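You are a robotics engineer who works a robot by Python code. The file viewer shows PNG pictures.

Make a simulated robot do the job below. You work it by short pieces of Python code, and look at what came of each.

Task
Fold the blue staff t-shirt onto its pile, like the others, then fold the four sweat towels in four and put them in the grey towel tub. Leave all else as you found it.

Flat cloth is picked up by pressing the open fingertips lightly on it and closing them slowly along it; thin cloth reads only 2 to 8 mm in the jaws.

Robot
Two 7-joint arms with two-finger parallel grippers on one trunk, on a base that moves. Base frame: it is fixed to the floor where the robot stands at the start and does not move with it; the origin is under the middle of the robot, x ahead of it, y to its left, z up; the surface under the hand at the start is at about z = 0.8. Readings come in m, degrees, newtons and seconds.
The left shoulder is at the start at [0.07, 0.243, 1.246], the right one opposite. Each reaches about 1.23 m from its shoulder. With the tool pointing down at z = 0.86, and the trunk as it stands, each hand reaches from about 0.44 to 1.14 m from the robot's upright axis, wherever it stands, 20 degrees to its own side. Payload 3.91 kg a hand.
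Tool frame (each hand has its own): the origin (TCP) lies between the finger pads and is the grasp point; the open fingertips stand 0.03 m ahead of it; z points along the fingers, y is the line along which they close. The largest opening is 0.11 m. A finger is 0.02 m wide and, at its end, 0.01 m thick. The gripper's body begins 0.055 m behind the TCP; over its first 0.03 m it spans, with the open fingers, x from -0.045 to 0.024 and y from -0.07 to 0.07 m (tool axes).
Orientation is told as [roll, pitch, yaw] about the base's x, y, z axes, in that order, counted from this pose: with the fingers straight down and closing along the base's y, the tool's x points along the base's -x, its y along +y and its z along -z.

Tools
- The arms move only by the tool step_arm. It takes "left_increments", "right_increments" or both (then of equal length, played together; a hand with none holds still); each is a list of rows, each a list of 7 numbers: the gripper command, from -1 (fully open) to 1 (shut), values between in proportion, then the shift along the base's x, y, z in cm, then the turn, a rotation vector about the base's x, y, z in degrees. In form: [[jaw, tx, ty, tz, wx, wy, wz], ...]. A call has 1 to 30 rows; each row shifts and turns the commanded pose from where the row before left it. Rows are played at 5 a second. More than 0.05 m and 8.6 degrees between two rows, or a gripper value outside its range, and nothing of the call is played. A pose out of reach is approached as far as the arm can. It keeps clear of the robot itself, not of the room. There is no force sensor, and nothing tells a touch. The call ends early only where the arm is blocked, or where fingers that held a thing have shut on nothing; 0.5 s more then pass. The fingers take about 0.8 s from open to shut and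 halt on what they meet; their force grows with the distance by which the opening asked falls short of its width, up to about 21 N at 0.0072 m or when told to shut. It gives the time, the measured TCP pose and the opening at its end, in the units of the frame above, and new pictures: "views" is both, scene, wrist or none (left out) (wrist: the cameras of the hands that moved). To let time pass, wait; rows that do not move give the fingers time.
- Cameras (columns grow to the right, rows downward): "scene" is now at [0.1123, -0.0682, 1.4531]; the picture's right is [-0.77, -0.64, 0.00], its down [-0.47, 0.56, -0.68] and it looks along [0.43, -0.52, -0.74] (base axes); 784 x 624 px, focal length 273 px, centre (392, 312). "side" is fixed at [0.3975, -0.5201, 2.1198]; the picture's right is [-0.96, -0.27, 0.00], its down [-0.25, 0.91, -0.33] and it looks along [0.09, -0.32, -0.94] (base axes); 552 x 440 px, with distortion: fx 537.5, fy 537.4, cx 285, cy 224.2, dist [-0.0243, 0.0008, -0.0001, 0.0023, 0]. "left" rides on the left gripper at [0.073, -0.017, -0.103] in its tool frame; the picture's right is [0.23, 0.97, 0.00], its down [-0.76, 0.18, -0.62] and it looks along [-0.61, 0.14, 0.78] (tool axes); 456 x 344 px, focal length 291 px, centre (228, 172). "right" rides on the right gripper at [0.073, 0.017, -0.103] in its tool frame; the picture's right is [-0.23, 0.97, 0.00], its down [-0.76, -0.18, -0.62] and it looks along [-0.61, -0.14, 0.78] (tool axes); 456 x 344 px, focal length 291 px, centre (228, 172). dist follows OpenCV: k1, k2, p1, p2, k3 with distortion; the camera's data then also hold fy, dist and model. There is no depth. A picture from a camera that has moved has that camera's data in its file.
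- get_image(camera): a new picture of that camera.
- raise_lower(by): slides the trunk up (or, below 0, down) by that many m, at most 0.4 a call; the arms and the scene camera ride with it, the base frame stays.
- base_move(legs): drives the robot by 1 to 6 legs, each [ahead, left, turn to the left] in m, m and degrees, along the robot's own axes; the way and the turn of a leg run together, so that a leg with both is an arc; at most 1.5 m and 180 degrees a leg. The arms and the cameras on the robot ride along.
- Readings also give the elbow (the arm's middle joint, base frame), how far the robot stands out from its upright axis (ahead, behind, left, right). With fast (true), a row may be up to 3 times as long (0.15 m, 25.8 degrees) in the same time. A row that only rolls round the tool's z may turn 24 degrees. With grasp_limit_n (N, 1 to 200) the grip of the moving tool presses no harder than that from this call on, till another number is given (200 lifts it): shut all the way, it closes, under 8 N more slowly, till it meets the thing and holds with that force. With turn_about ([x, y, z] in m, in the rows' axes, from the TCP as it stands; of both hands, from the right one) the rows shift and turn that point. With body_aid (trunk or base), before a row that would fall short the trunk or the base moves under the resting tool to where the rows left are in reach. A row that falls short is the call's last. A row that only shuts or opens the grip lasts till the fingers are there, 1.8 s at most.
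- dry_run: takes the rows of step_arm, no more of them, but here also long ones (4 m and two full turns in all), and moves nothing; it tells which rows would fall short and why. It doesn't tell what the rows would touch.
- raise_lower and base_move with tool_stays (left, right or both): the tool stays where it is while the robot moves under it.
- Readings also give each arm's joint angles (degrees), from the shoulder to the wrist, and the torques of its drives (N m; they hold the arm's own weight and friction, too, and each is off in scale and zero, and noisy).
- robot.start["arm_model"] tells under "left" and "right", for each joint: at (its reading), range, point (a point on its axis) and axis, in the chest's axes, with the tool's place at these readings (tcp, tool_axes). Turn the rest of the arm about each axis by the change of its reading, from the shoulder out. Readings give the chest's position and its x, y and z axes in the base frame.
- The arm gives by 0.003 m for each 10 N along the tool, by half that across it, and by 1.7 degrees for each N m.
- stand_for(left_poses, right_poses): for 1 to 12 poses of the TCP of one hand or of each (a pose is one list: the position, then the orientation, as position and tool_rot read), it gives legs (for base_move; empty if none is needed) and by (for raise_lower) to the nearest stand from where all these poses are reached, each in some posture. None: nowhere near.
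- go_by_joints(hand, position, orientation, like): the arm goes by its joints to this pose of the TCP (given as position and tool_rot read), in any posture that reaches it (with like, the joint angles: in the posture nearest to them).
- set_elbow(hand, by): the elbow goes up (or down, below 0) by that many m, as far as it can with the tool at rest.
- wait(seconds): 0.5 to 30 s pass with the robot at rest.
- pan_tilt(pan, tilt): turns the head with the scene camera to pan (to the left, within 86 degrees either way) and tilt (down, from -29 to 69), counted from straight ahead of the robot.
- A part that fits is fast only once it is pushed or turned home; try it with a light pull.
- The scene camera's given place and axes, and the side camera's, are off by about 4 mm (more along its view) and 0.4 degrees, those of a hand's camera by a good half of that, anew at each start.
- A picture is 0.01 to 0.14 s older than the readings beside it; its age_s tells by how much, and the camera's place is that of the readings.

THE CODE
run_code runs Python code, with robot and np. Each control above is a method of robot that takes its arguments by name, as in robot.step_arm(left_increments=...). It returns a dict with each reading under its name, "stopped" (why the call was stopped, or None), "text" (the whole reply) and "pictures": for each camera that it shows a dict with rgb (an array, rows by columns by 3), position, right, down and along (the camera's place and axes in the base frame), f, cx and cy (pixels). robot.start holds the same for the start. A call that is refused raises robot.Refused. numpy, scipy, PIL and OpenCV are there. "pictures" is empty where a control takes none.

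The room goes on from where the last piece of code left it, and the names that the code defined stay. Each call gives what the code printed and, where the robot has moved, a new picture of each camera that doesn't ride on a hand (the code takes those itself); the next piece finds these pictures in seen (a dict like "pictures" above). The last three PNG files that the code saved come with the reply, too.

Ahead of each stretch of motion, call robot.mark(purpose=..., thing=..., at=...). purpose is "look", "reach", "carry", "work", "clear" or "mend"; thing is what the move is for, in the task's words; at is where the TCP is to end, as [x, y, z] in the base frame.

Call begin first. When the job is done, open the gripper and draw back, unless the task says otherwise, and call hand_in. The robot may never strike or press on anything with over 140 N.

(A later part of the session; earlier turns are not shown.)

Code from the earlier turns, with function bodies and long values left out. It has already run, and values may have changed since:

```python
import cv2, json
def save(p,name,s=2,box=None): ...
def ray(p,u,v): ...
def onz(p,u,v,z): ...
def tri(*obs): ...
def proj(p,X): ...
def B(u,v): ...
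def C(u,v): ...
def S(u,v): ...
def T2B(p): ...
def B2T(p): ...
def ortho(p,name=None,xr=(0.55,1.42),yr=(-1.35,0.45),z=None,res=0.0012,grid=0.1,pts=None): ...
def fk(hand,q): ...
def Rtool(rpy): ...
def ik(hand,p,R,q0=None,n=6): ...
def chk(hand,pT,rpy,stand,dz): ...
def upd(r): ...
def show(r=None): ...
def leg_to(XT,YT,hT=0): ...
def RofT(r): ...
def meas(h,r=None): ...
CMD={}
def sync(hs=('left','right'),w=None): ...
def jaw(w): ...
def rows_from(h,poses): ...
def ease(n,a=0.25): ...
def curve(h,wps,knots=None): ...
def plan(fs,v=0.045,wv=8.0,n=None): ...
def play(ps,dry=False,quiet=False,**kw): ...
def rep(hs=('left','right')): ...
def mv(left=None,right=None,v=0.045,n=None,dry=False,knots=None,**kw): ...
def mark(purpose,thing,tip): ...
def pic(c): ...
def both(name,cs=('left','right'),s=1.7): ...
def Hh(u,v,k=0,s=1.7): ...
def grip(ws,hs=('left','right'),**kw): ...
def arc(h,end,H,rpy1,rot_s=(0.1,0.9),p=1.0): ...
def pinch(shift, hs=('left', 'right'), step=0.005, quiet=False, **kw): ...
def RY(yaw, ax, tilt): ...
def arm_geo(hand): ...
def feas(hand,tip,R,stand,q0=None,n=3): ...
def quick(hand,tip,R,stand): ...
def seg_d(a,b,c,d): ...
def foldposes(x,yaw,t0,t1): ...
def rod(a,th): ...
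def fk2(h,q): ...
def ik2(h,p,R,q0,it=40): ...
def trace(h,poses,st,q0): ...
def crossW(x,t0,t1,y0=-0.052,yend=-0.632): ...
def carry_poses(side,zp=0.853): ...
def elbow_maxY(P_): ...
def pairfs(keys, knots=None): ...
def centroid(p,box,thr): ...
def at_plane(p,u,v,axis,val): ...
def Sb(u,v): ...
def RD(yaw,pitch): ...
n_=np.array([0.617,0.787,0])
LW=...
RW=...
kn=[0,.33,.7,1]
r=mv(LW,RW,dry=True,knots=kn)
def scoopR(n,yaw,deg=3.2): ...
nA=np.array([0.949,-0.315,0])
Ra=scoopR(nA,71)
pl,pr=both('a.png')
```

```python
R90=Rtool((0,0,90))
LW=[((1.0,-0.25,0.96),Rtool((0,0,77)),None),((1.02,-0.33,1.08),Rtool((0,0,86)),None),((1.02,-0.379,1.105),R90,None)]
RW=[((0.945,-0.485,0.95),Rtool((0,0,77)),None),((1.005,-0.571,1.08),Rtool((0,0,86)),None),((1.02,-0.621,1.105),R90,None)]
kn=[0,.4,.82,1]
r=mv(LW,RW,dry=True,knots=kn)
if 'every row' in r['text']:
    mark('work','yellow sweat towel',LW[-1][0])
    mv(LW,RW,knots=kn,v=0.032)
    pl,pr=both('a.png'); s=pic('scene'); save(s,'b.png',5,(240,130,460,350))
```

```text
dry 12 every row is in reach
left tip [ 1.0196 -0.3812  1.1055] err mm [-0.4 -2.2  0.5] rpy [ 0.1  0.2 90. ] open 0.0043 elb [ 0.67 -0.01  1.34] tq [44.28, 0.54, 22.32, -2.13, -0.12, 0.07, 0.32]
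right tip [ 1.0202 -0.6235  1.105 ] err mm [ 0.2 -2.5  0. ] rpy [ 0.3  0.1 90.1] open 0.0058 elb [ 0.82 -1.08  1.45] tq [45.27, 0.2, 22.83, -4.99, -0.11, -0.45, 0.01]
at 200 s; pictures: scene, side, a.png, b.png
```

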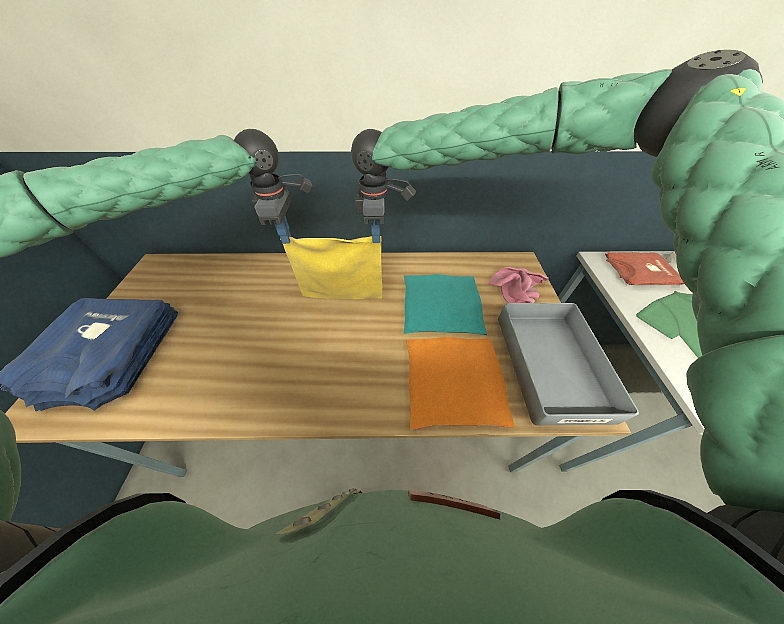

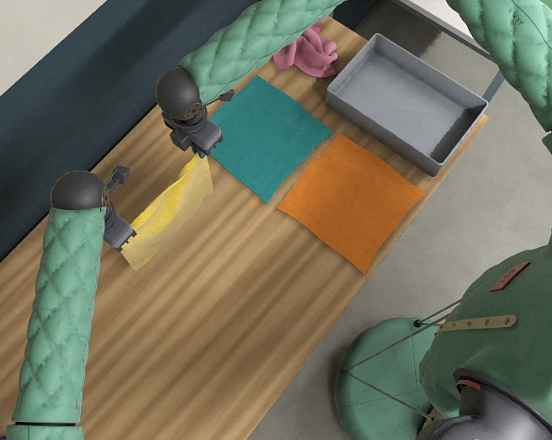

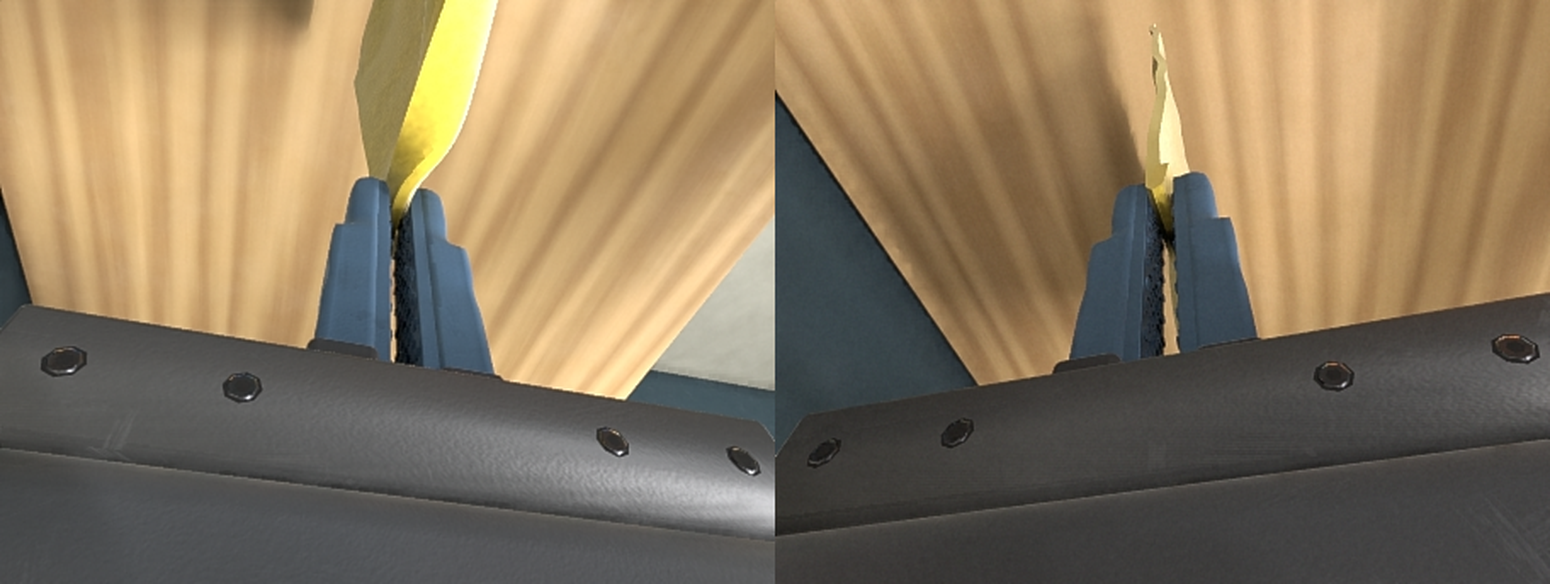

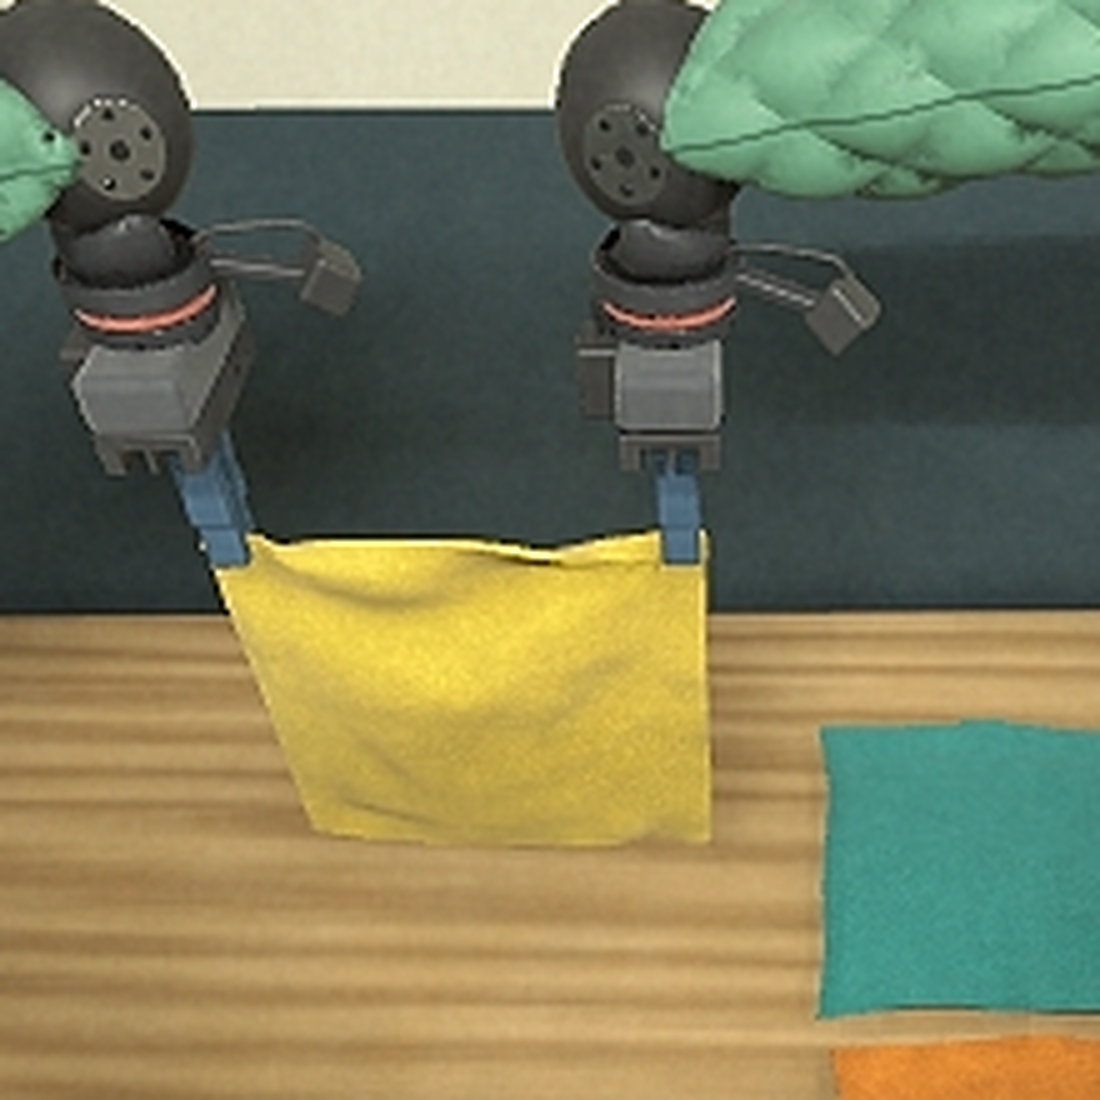

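```python
ZB=0.8005
keys=[((1.005,-0.50,1.065),0,0),((0.965,-0.50,1.035),0,0),((0.89,-0.50,0.955),0,0),((0.825,-0.50,0.888),0,0)]
ps=plan(pairfs(keys),v=0.028); r=play(ps,dry=True)
if 'every row' in r['text']:
    mark('work','yellow sweat towel',(0.965,-0.38,0.815))
    play(ps)
    pl,pr=both('a.png'); ortho(pic('side'),'b.png',xr=(0.7,1.15),yr=(-0.72,-0.27),res=0.0005,grid=0.05,z=0.804); ortho(pic('scene'),'c.png',xr=(0.7,1.15),yr=(-0.72,-0.27),res=0.0005,grid=0.05,z=0.804);
```

```text
dry 14 every row is in reach
left tip [ 0.8247 -0.3813  0.888 ] err mm [-0.3 -2.3  0. ] rpy [ 0.1  0.2 90. ] open 0.0043 elb [0.59 0.04 1.26] tq [32.49, 7.58, 17.35, 5.02, -0.18, -0.15, 0.33]
right tip [ 0.8244 -0.6239  0.8874] err mm [-0.6 -2.9 -0.6] rpy [ 0.3  0.1 90.1] open 0.0058 elb [ 0.83 -1.07  1.34] tq [39.51, 0.95, 19.94, 0.27, -0.05, -0.18, -0.15]
at 204 s; pictures: scene, side, a.png, b.png, c.png
```

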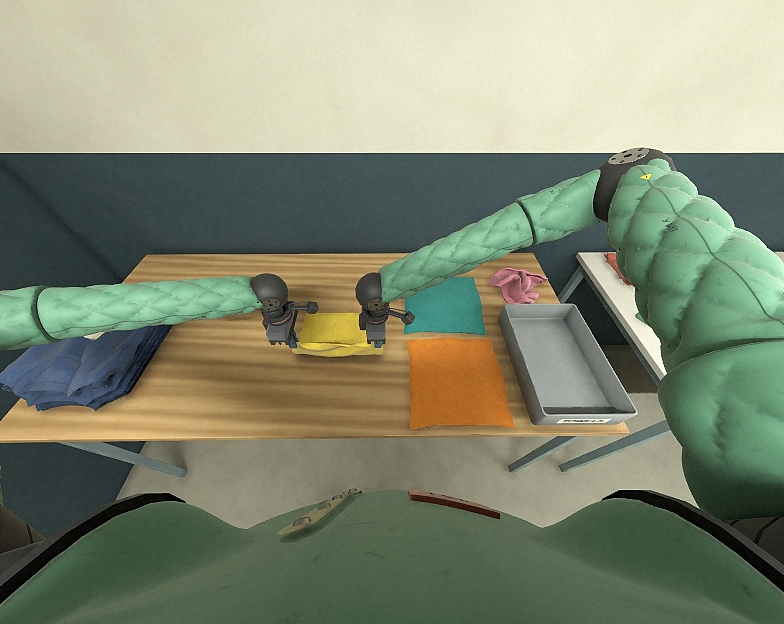

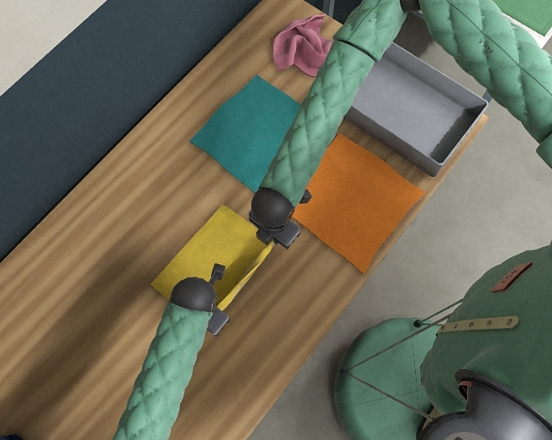

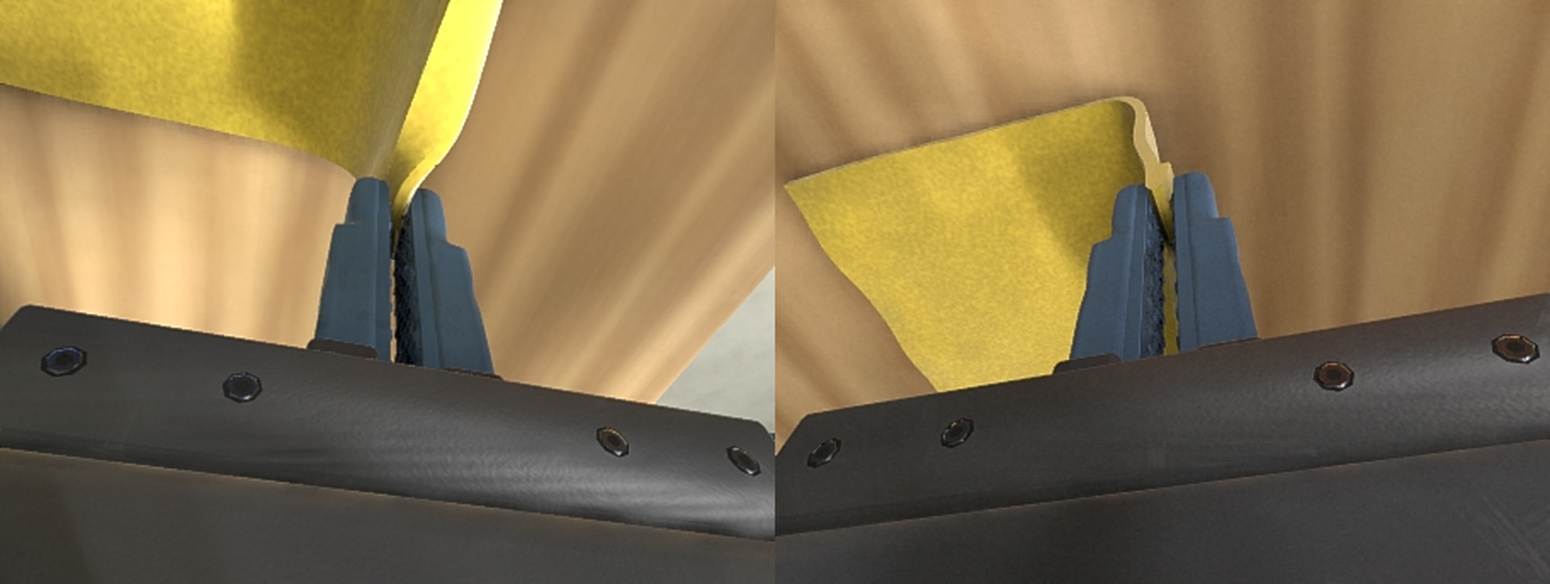

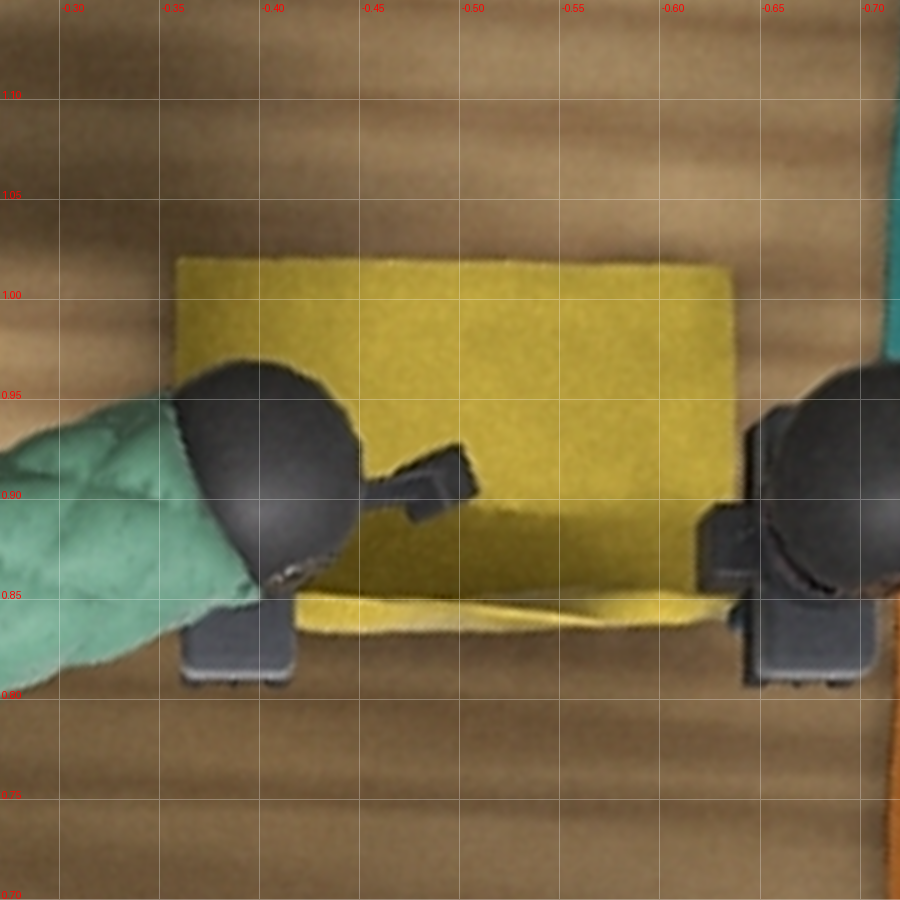

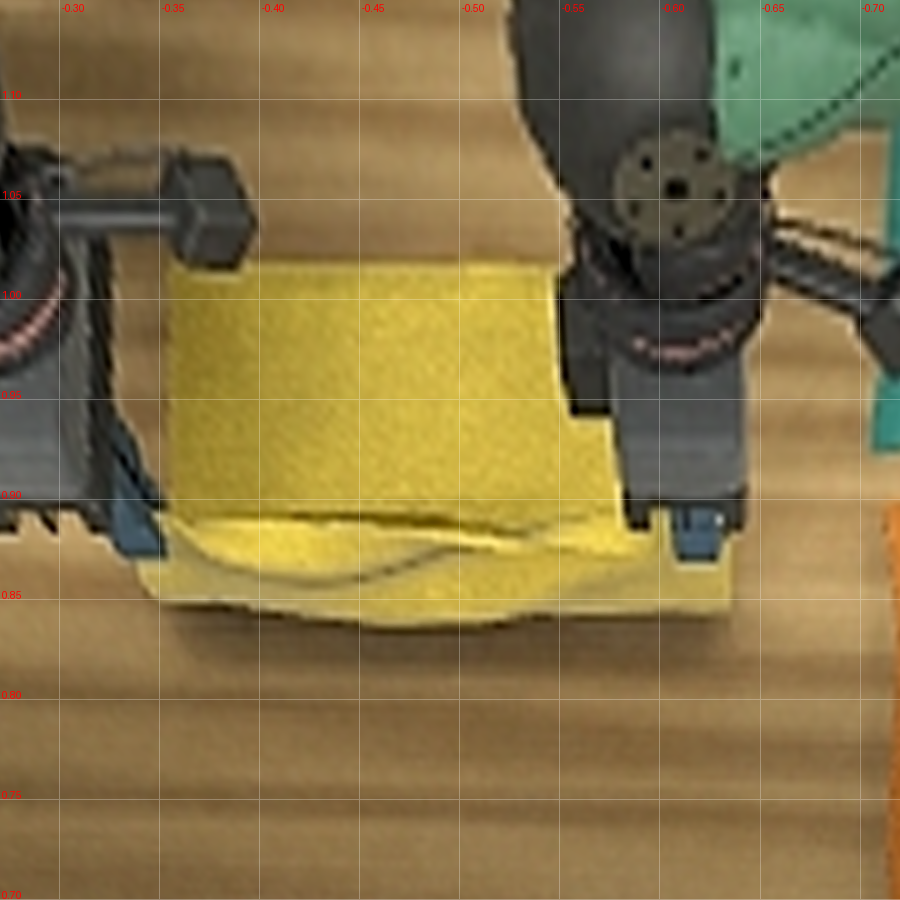

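```python
print(B2T(onz(pr,*Hh(784,185,1),0.804)))
def tiltY(R,deg): return rod([0,1,0],np.radians(deg))@R
def foldW(x1,y,R,tilt=30,hend=0.014,x0=None):
    K=x1+hend
    return [((K-0.105,y,ZB+0.097),tiltY(R,tilt*0.4),None),((K-0.055,y,ZB+0.055),tiltY(R,tilt*0.8),None),((x1,y,ZB+hend),tiltY(R,tilt),None)]
LW=foldW(1.013-0.034,-0.374,R90); RW=foldW(1.008-0.034,-0.618,R90)
mv(LW,RW,v=0.024)
pl,pr=both('a.png'); ortho(pic('side'),'b.png',xr=(0.75,1.2),yr=(-0.72,-0.27),res=0.0005,grid=0.05,z=0.806)
ps={h:[(CMD[h][0]+np.array([0.005,0,0.004])*k,CMD[h][1],w) for k,w in((1,0.018),(2,0.032),(2.5,0.042))] for h in('left','right')}
mark('clear','yellow sweat towel',(1.0,-0.374,0.83))
play(ps)
pl,pr=both('c.png')
```

```text
[ 1.00509846 -0.63431772  0.804     ]
left tip [ 0.9781 -0.3765  0.8152] err mm [-0.9 -2.5  0.7] rpy [29.9  0.  90. ] open 0.0043 elb [ 0.72 -0.09  1.21] tq [49.01, 5.63, 17.99, 1.27, 0.15, -0.91, 0.19]
right tip [ 0.973  -0.6206  0.8144] err mm [-1.  -2.6 -0.1] rpy [29.9 -0.2 90. ] open 0.0058 elb [ 0.84 -1.    1.24] tq [46.08, -1.74, 18.9, -1.44, 0.28, -0.49, -0.08]
left tip [ 0.991  -0.3765  0.8243] err mm [-0.5 -2.5 -0.2] rpy [30.   0.2 90. ] open 0.0423 elb [ 0.73 -0.09  1.21] tq [49.6, 5.3, 18.49, 1.6, -0.04, -0.57, 0.38]
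right tip [ 0.9862 -0.6205  0.8247] err mm [-0.3 -2.5  0.2] rpy [30.  -0.1 90. ] open 0.0423 elb [ 0.84 -1.    1.24] tq [46.11, -1.5, 19.13, -0.85, 0.27, -0.41, 0.1]
at 207 s; pictures: scene, side, a.png, b.png, c.png
```

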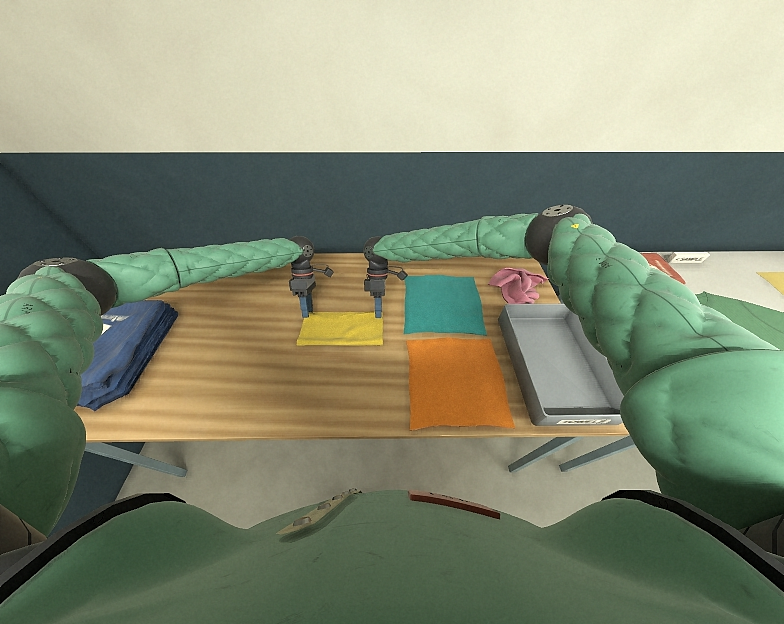

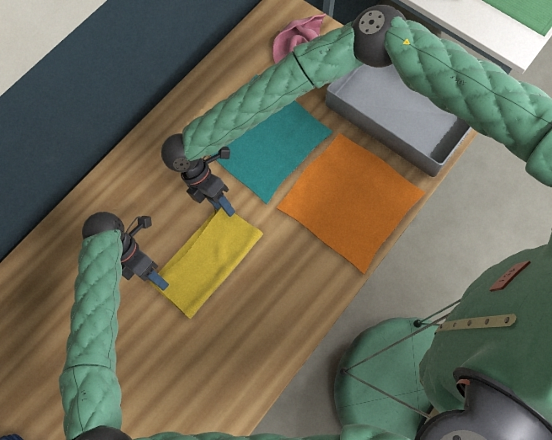

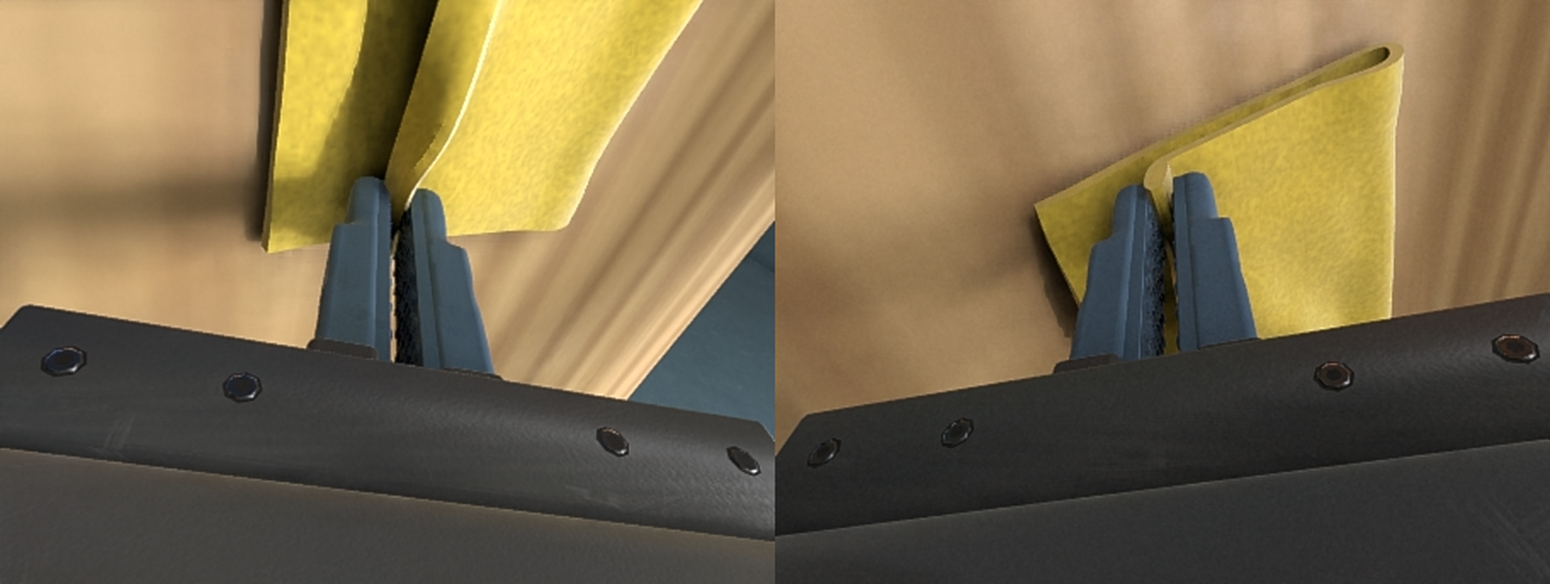

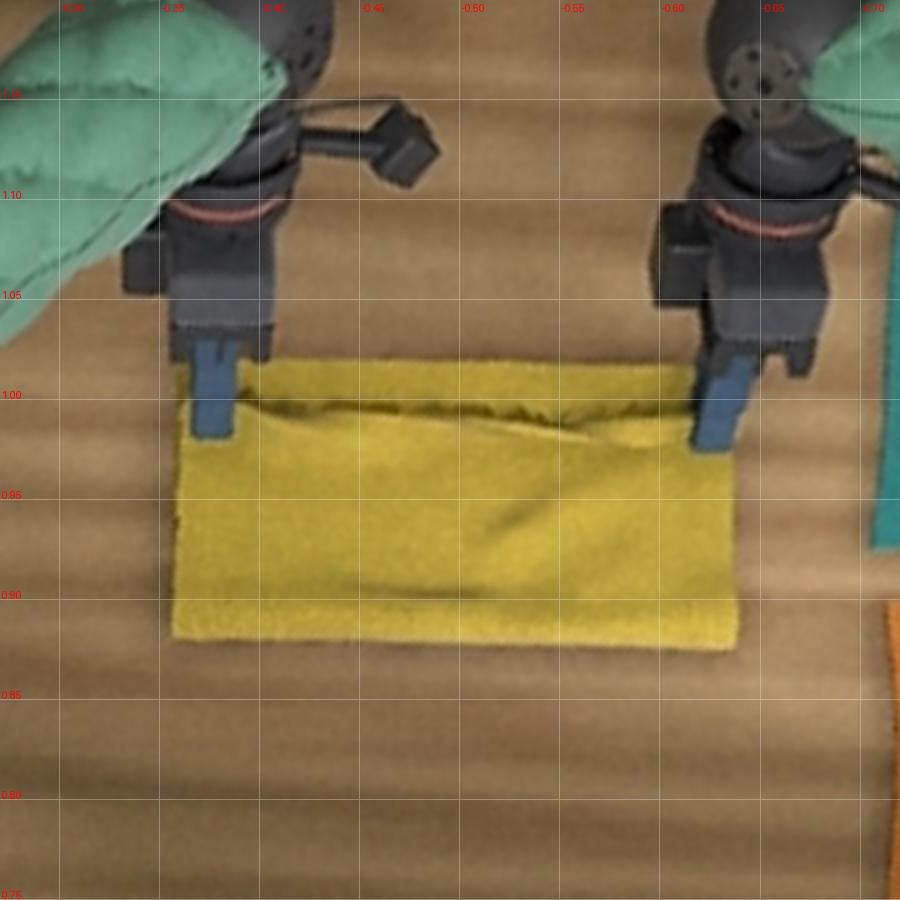

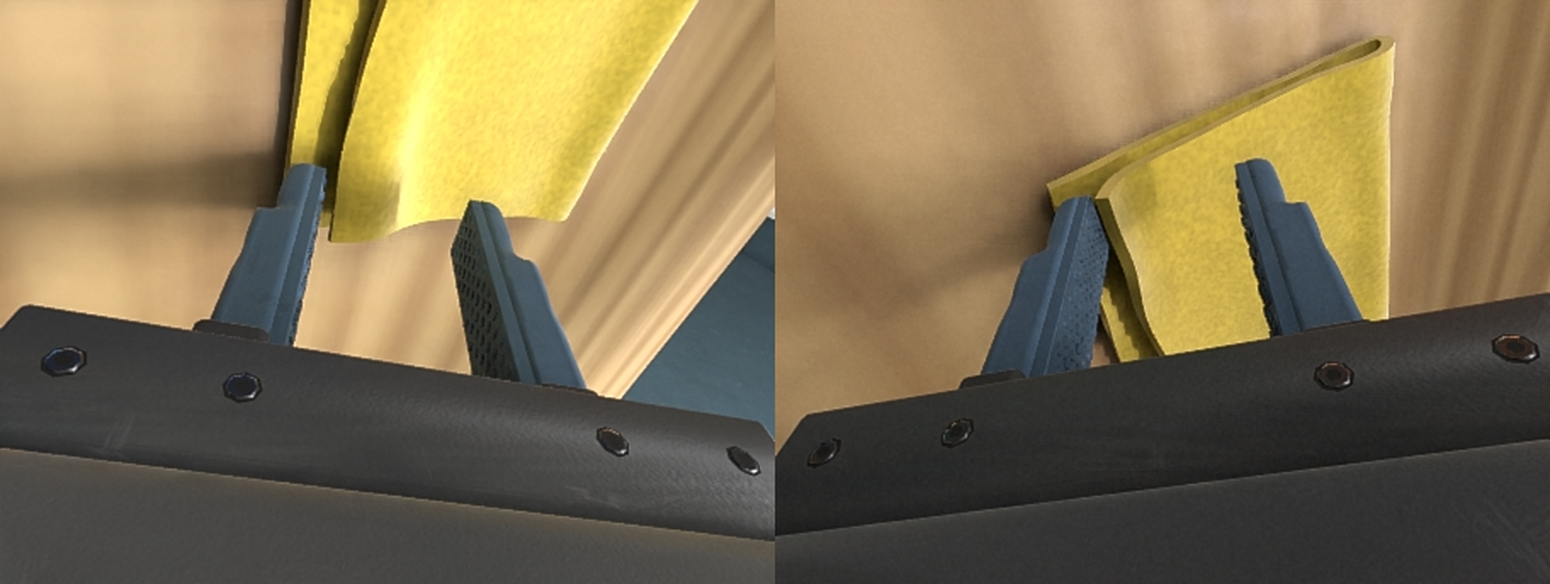

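```python
mark('reach','yellow sweat towel',(0.94,-0.62,0.81))
LW=[((1.012,-0.374,0.86),None,None),((0.99,-0.30,0.93),RY(90,'y',15),None),((0.90,-0.17,0.98),Rtool((0,0,90)),None)]
RW=[((1.007,-0.618,0.86),None,None),((0.985,-0.62,0.885),RY(50,'y',15),None),((0.94,-0.618,0.845),Rtool((0,0,0)),0.04)]
kn=[0,.14,.55,1]
r=mv(LW,RW,dry=True,knots=kn)
if 'every row' in r['text']:
    mv(LW,RW,knots=kn)
    pr=pic('right'); save(pr,'a.png',2); ortho(pr,'b.png',xr=(0.84,1.04),yr=(-0.72,-0.52),res=0.0003,grid=0.02,z=0.806); ortho(pic('side'),'c.png',xr=(0.75,1.2),yr=(-0.72,-0.27),res=0.0005,grid=0.05,z=0.806);
```

```text
dry 18 every row is in reach
left tip [ 0.8998 -0.1734  0.9803] err mm [-0.2 -3.4  0.3] rpy [ 0.2 -0.1 90. ] open 0.0423 elb [0.49 0.09 1.32] tq [27.47, 4.99, 19.52, -0.53, -0.14, -0.08, 0.24]
right tip [ 0.9402 -0.6211  0.8455] err mm [ 0.2 -3.1  0.5] rpy [ 0.1 -0.1 -0.2] open 0.0394 elb [ 0.85 -1.02  1.37] tq [41.64, -1.15, 19.13, -1.84, -0.08, -0.31, -0.1]
at 211 s; pictures: scene, side, a.png, b.png, c.png
```

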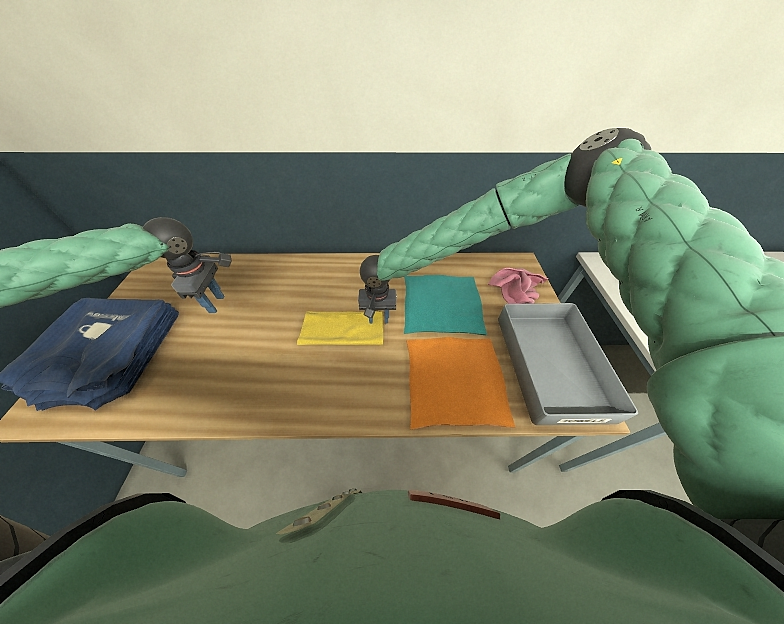

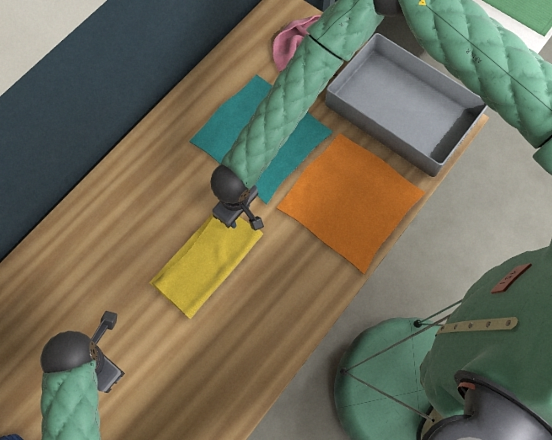

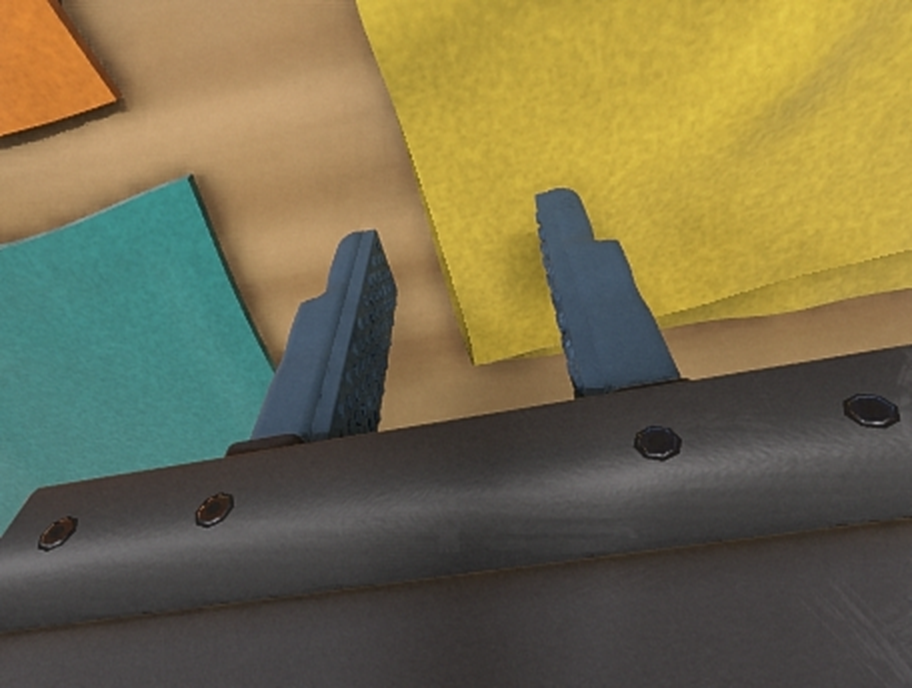

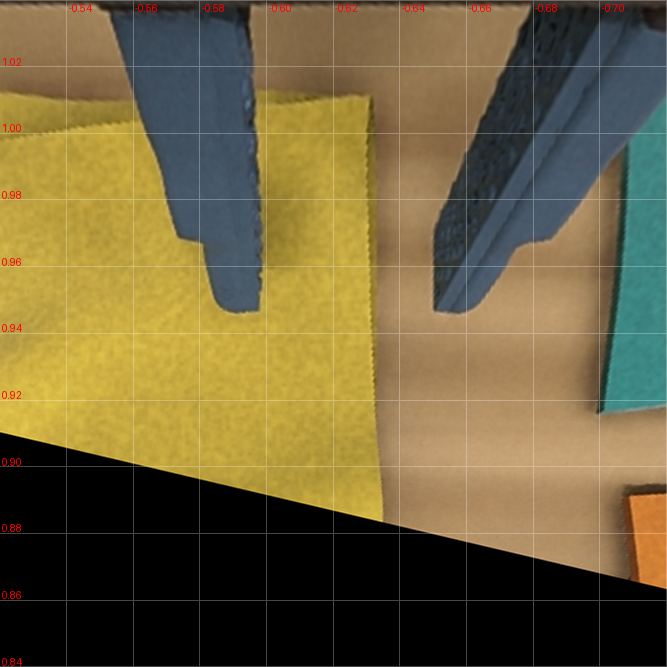

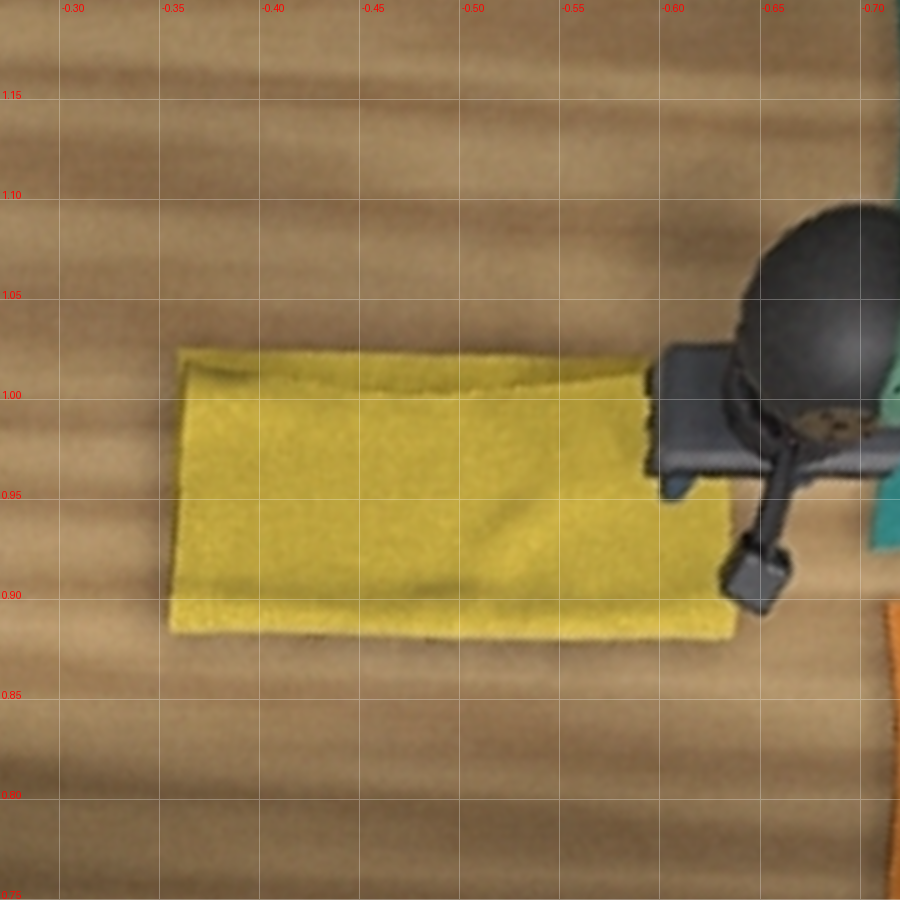

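```python
def scoop_pose(E,n,yaw,g,w,th,ztop,press=0.0012):
    n=np.array([n[0],n[1],0.]); n/=np.linalg.norm(n); R=rod(np.cross(n,[0,0,1]),np.radians(th))@Rtool((0,0,yaw))
    u=n*np.cos(np.radians(th))+np.array([0,0,np.sin(np.radians(th))])
    I=np.array([E[0],E[1],ztop-press])+n*g
    return I-u*w/2,R
def scoop(specs,wfin=0.006,step=0.007,show_=True):
    # specs: hand-> dict(E,n,yaw,g,gap,ztop,th0,th1)
    err={h:meas(h)[0]-CMD[h][0] for h in specs}; W={}
    for h,s_ in specs.items():
        w0=s_['g']+s_['gap']; t,R=scoop_pose(s_['E'],s_['n'],s_['yaw'],s_['g'],w0,s_['th0'],s_['ztop'])
        W[h]=[(t-err[h]+[0,0,0.011],R,w0),(t-err[h],R,w0)]
    mv(W.get('left'),W.get('right'),v=0.016,quiet=True)
    for h in specs: print(h,'give mm',round((meas(h)[0]-CMD[h][0]-err[h])[2]*1000,1))
    w0m=max(s_['g']+s_['gap'] for s_ in specs.values()); N=int(np.ceil((w0m-wfin)/step)); ps={}
    for h,s_ in specs.items():
        w0=s_['g']+s_['gap']; wf=s_.get('wfin',wfin); ps[h]=[]
        for i in range(1,N+1):
            w=w0+(wf-w0)*i/N; th=s_['th0']+(s_['th1']-s_['th0'])*min(1,i/N*1.6)
            t,R=scoop_pose(s_['E'],s_['n'],s_['yaw'],s_['g'],w,th,s_['ztop']); ps[h].append((t-err[h],R,w if i<N else 0.0))
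    play(ps,quiet=not show_)
mark('work','yellow sweat towel',(0.941,-0.605,0.806))
scoop({'right':dict(E=(0.941,-0.633),n=(0,1),yaw=0,g=0.034,gap=0.006,ztop=0.8072,th0=6,th1=11,wfin=0.012)})
pr=pic('right'); save(pr,'a.png',2)
```

```text
right give mm 1.0
right tip [ 0.9413 -0.6046  0.8054] err mm [ 0.4 -2.8  1. ] rpy [11.3  0.   0.3] open 0.0107 elb [ 0.84 -1.05  1.32] tq [40.43, -1.23, 17.7, -0.68, -0.38, -0.08, 0.13]
at 214 s; pictures: scene, side, a.png
```

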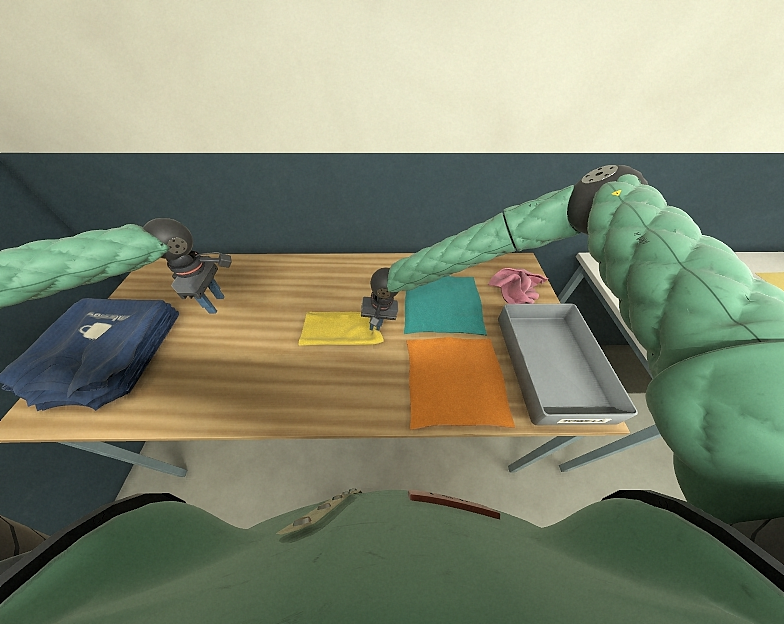

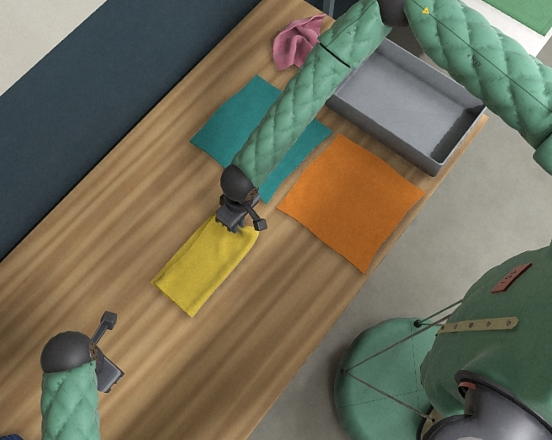

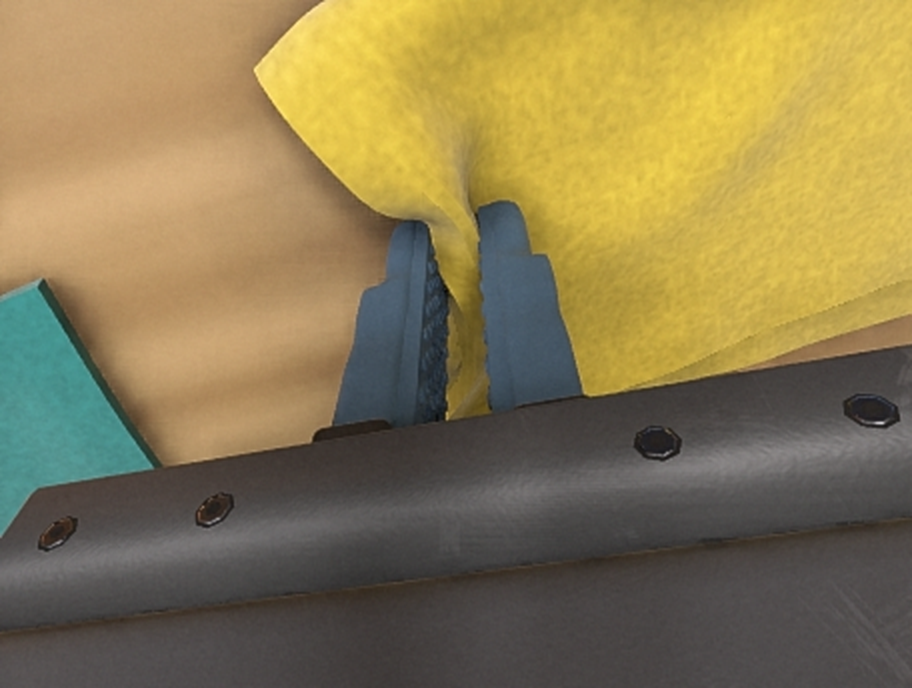

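```python
def fold2(h,E1,n,yaw,back=0.036,hend=0.018,tilt=30):
    # from the present pinch over to edge point E1; n = direction of travel
    n=np.array([n[0],n[1],0.]); n/=np.linalg.norm(n); t0=meas(h)[0]; err=t0-CMD[h][0]; err[2]=0
    end=np.array([E1[0],E1[1],ZB+hend])-n*back; L=(end-t0)@n; lat=(end-t0)-n*L; lat[2]=0
    Rf=lambda a:rod(np.cross(n,[0,0,1]),np.radians(a))@Rtool((0,0,yaw)); K=L+hend; W=[]
    for d,hh,a in((0.17*L,0.27*L,8),(0.40*L,0.45*L,-3),(K-0.43*L,0.43*L,-14),(K-0.25*L,0.25*L,-0.8*tilt),(L,hend,-tilt)):
        p=t0+n*d+lat*d/L-err; p[2]=ZB+hh; W.append((p,Rf(a),None))
    return W
def release(hs,n,w=0.045,up=0.004,fw=0.005):
    n=np.array([n[0],n[1],0.]); w0=0.008
    return play({h:[(CMD[h][0]+(n*fw+[0,0,up])*k,CMD[h][1],w0+(w-w0)*f) for k,f in((1,.33),(2,.7),(2.5,1))] for h in hs},quiet=True)
def corners(p,col,xr,yr,z=0.806):
    im=ortho(p,xr=xr,yr=yr,res=0.001,z=z); hsv=cv2.cvtColor(im,cv2.COLOR_RGB2HSV); return im,hsv
W=fold2('right',(0.946,-0.359),(0,1),0)
mark('work','yellow sweat towel',W[-1][0])
mv(None,W,v=0.024)
pr=pic('right'); save(pr,'a.png',2)
release(('right',),(0,1))
pr=pic('right'); save(pr,'b.png',2); ortho(pic('scene'),'c.png',xr=(0.75,1.2),yr=(-0.72,-0.27),res=0.0005,grid=0.05,z=0.81);
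```

```text
right tip [ 0.9453 -0.3944  0.8189] err mm [-0.3 -2.3  0.4] rpy [-30.2   0.    0. ] open 0.0101 elb [ 0.81 -0.72  1.24] tq [40.21, -7.84, 16.39, -1.53, -0.13, -0.47, -0.1]
at 219 s; pictures: scene, side, a.png, b.png, c.png
```

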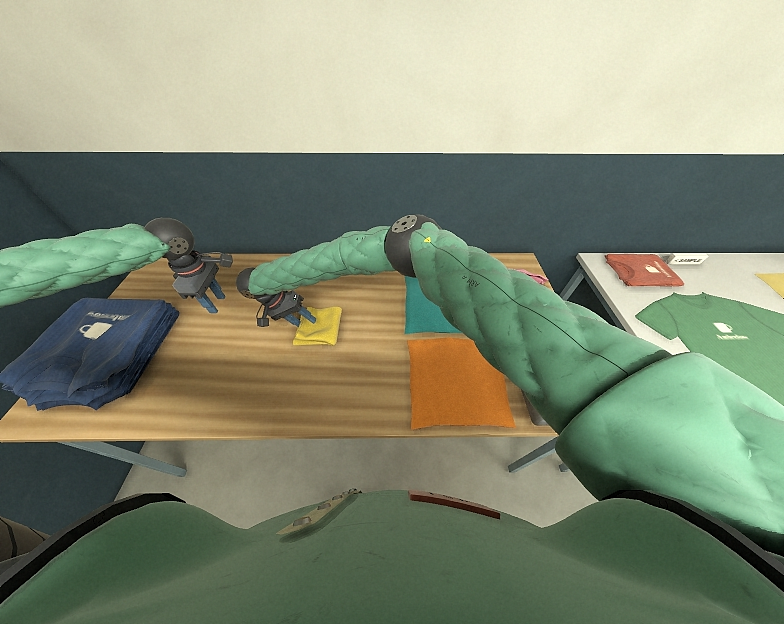

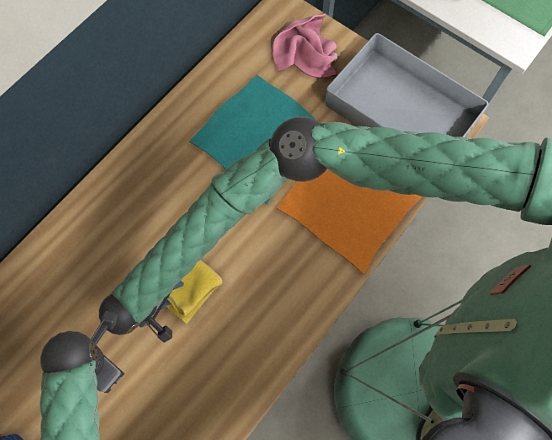

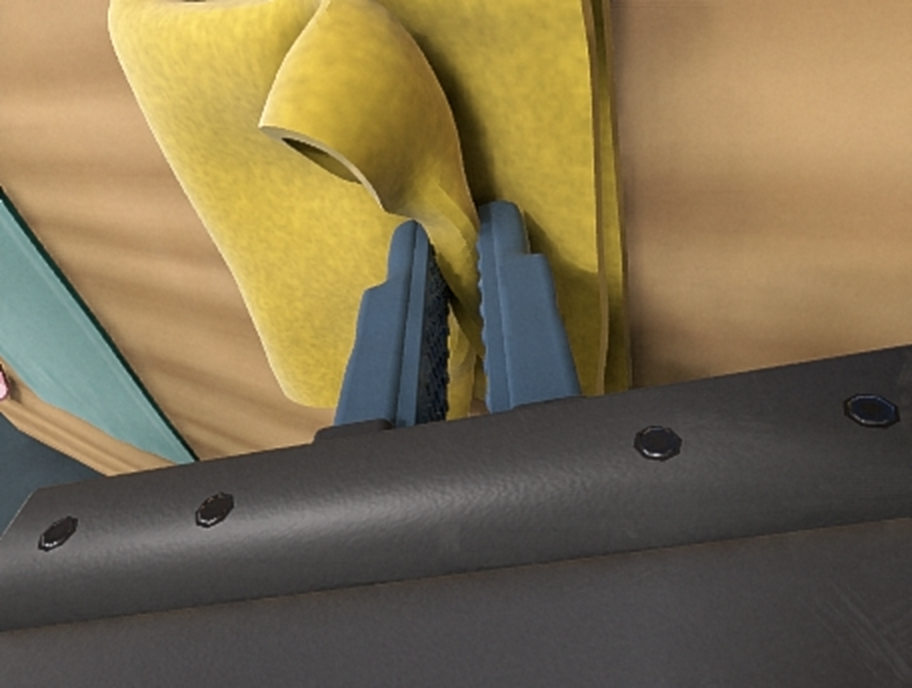

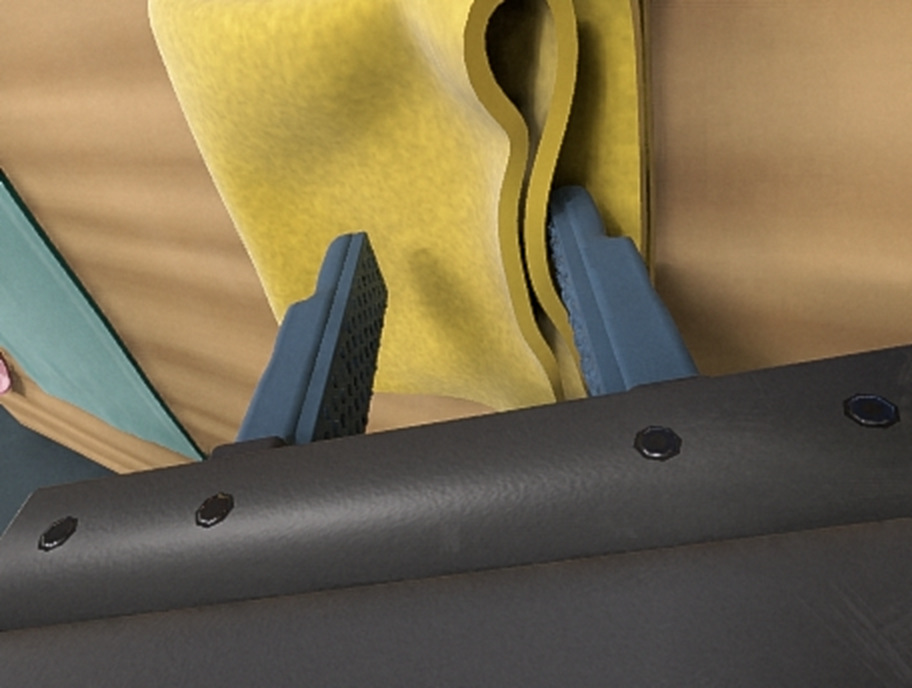

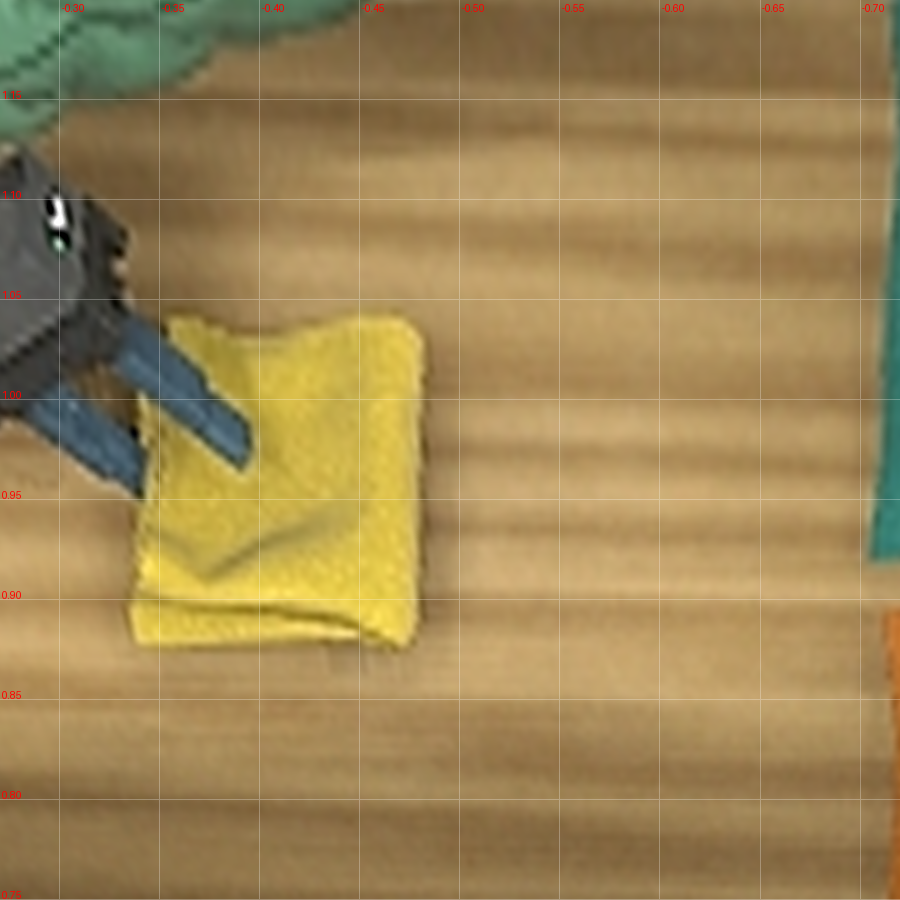

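```python
mark('reach','yellow sweat towel',(0.945,-0.47,0.815))
t=CMD['right'][0]
mv(None,[(t+[0,0.022,0.015],None,None),(t+[0,0.02,0.055],RY(0,'x',-22),None),((0.945,-0.43,0.895),RY(0,'x',-6),0.055),((0.945,-0.474,0.865),Rtool((0,0,0)),0.055)],v=0.03)
pr=pic('right'); save(pr,'a.png',2); ortho(pr,'b.png',xr=(0.84,1.06),yr=(-0.56,-0.32),res=0.0003,grid=0.02,z=0.815); ortho(pic('scene'),'c.png',xr=(0.75,1.2),yr=(-0.72,-0.27),res=0.0005,grid=0.05,z=0.815);
```

```text
right tip [ 0.9454 -0.3608  0.8674] err mm [  0.4 113.2   2.4] rpy [-25.7  -0.2   0. ] open 0.0447 elb [ 0.82 -0.72  1.27] tq [40.59, -6.56, 17.3, -2.9, -0.08, -0.65, -0.07]
at 220 s; pictures: scene, side, a.png, b.png, c.png
```

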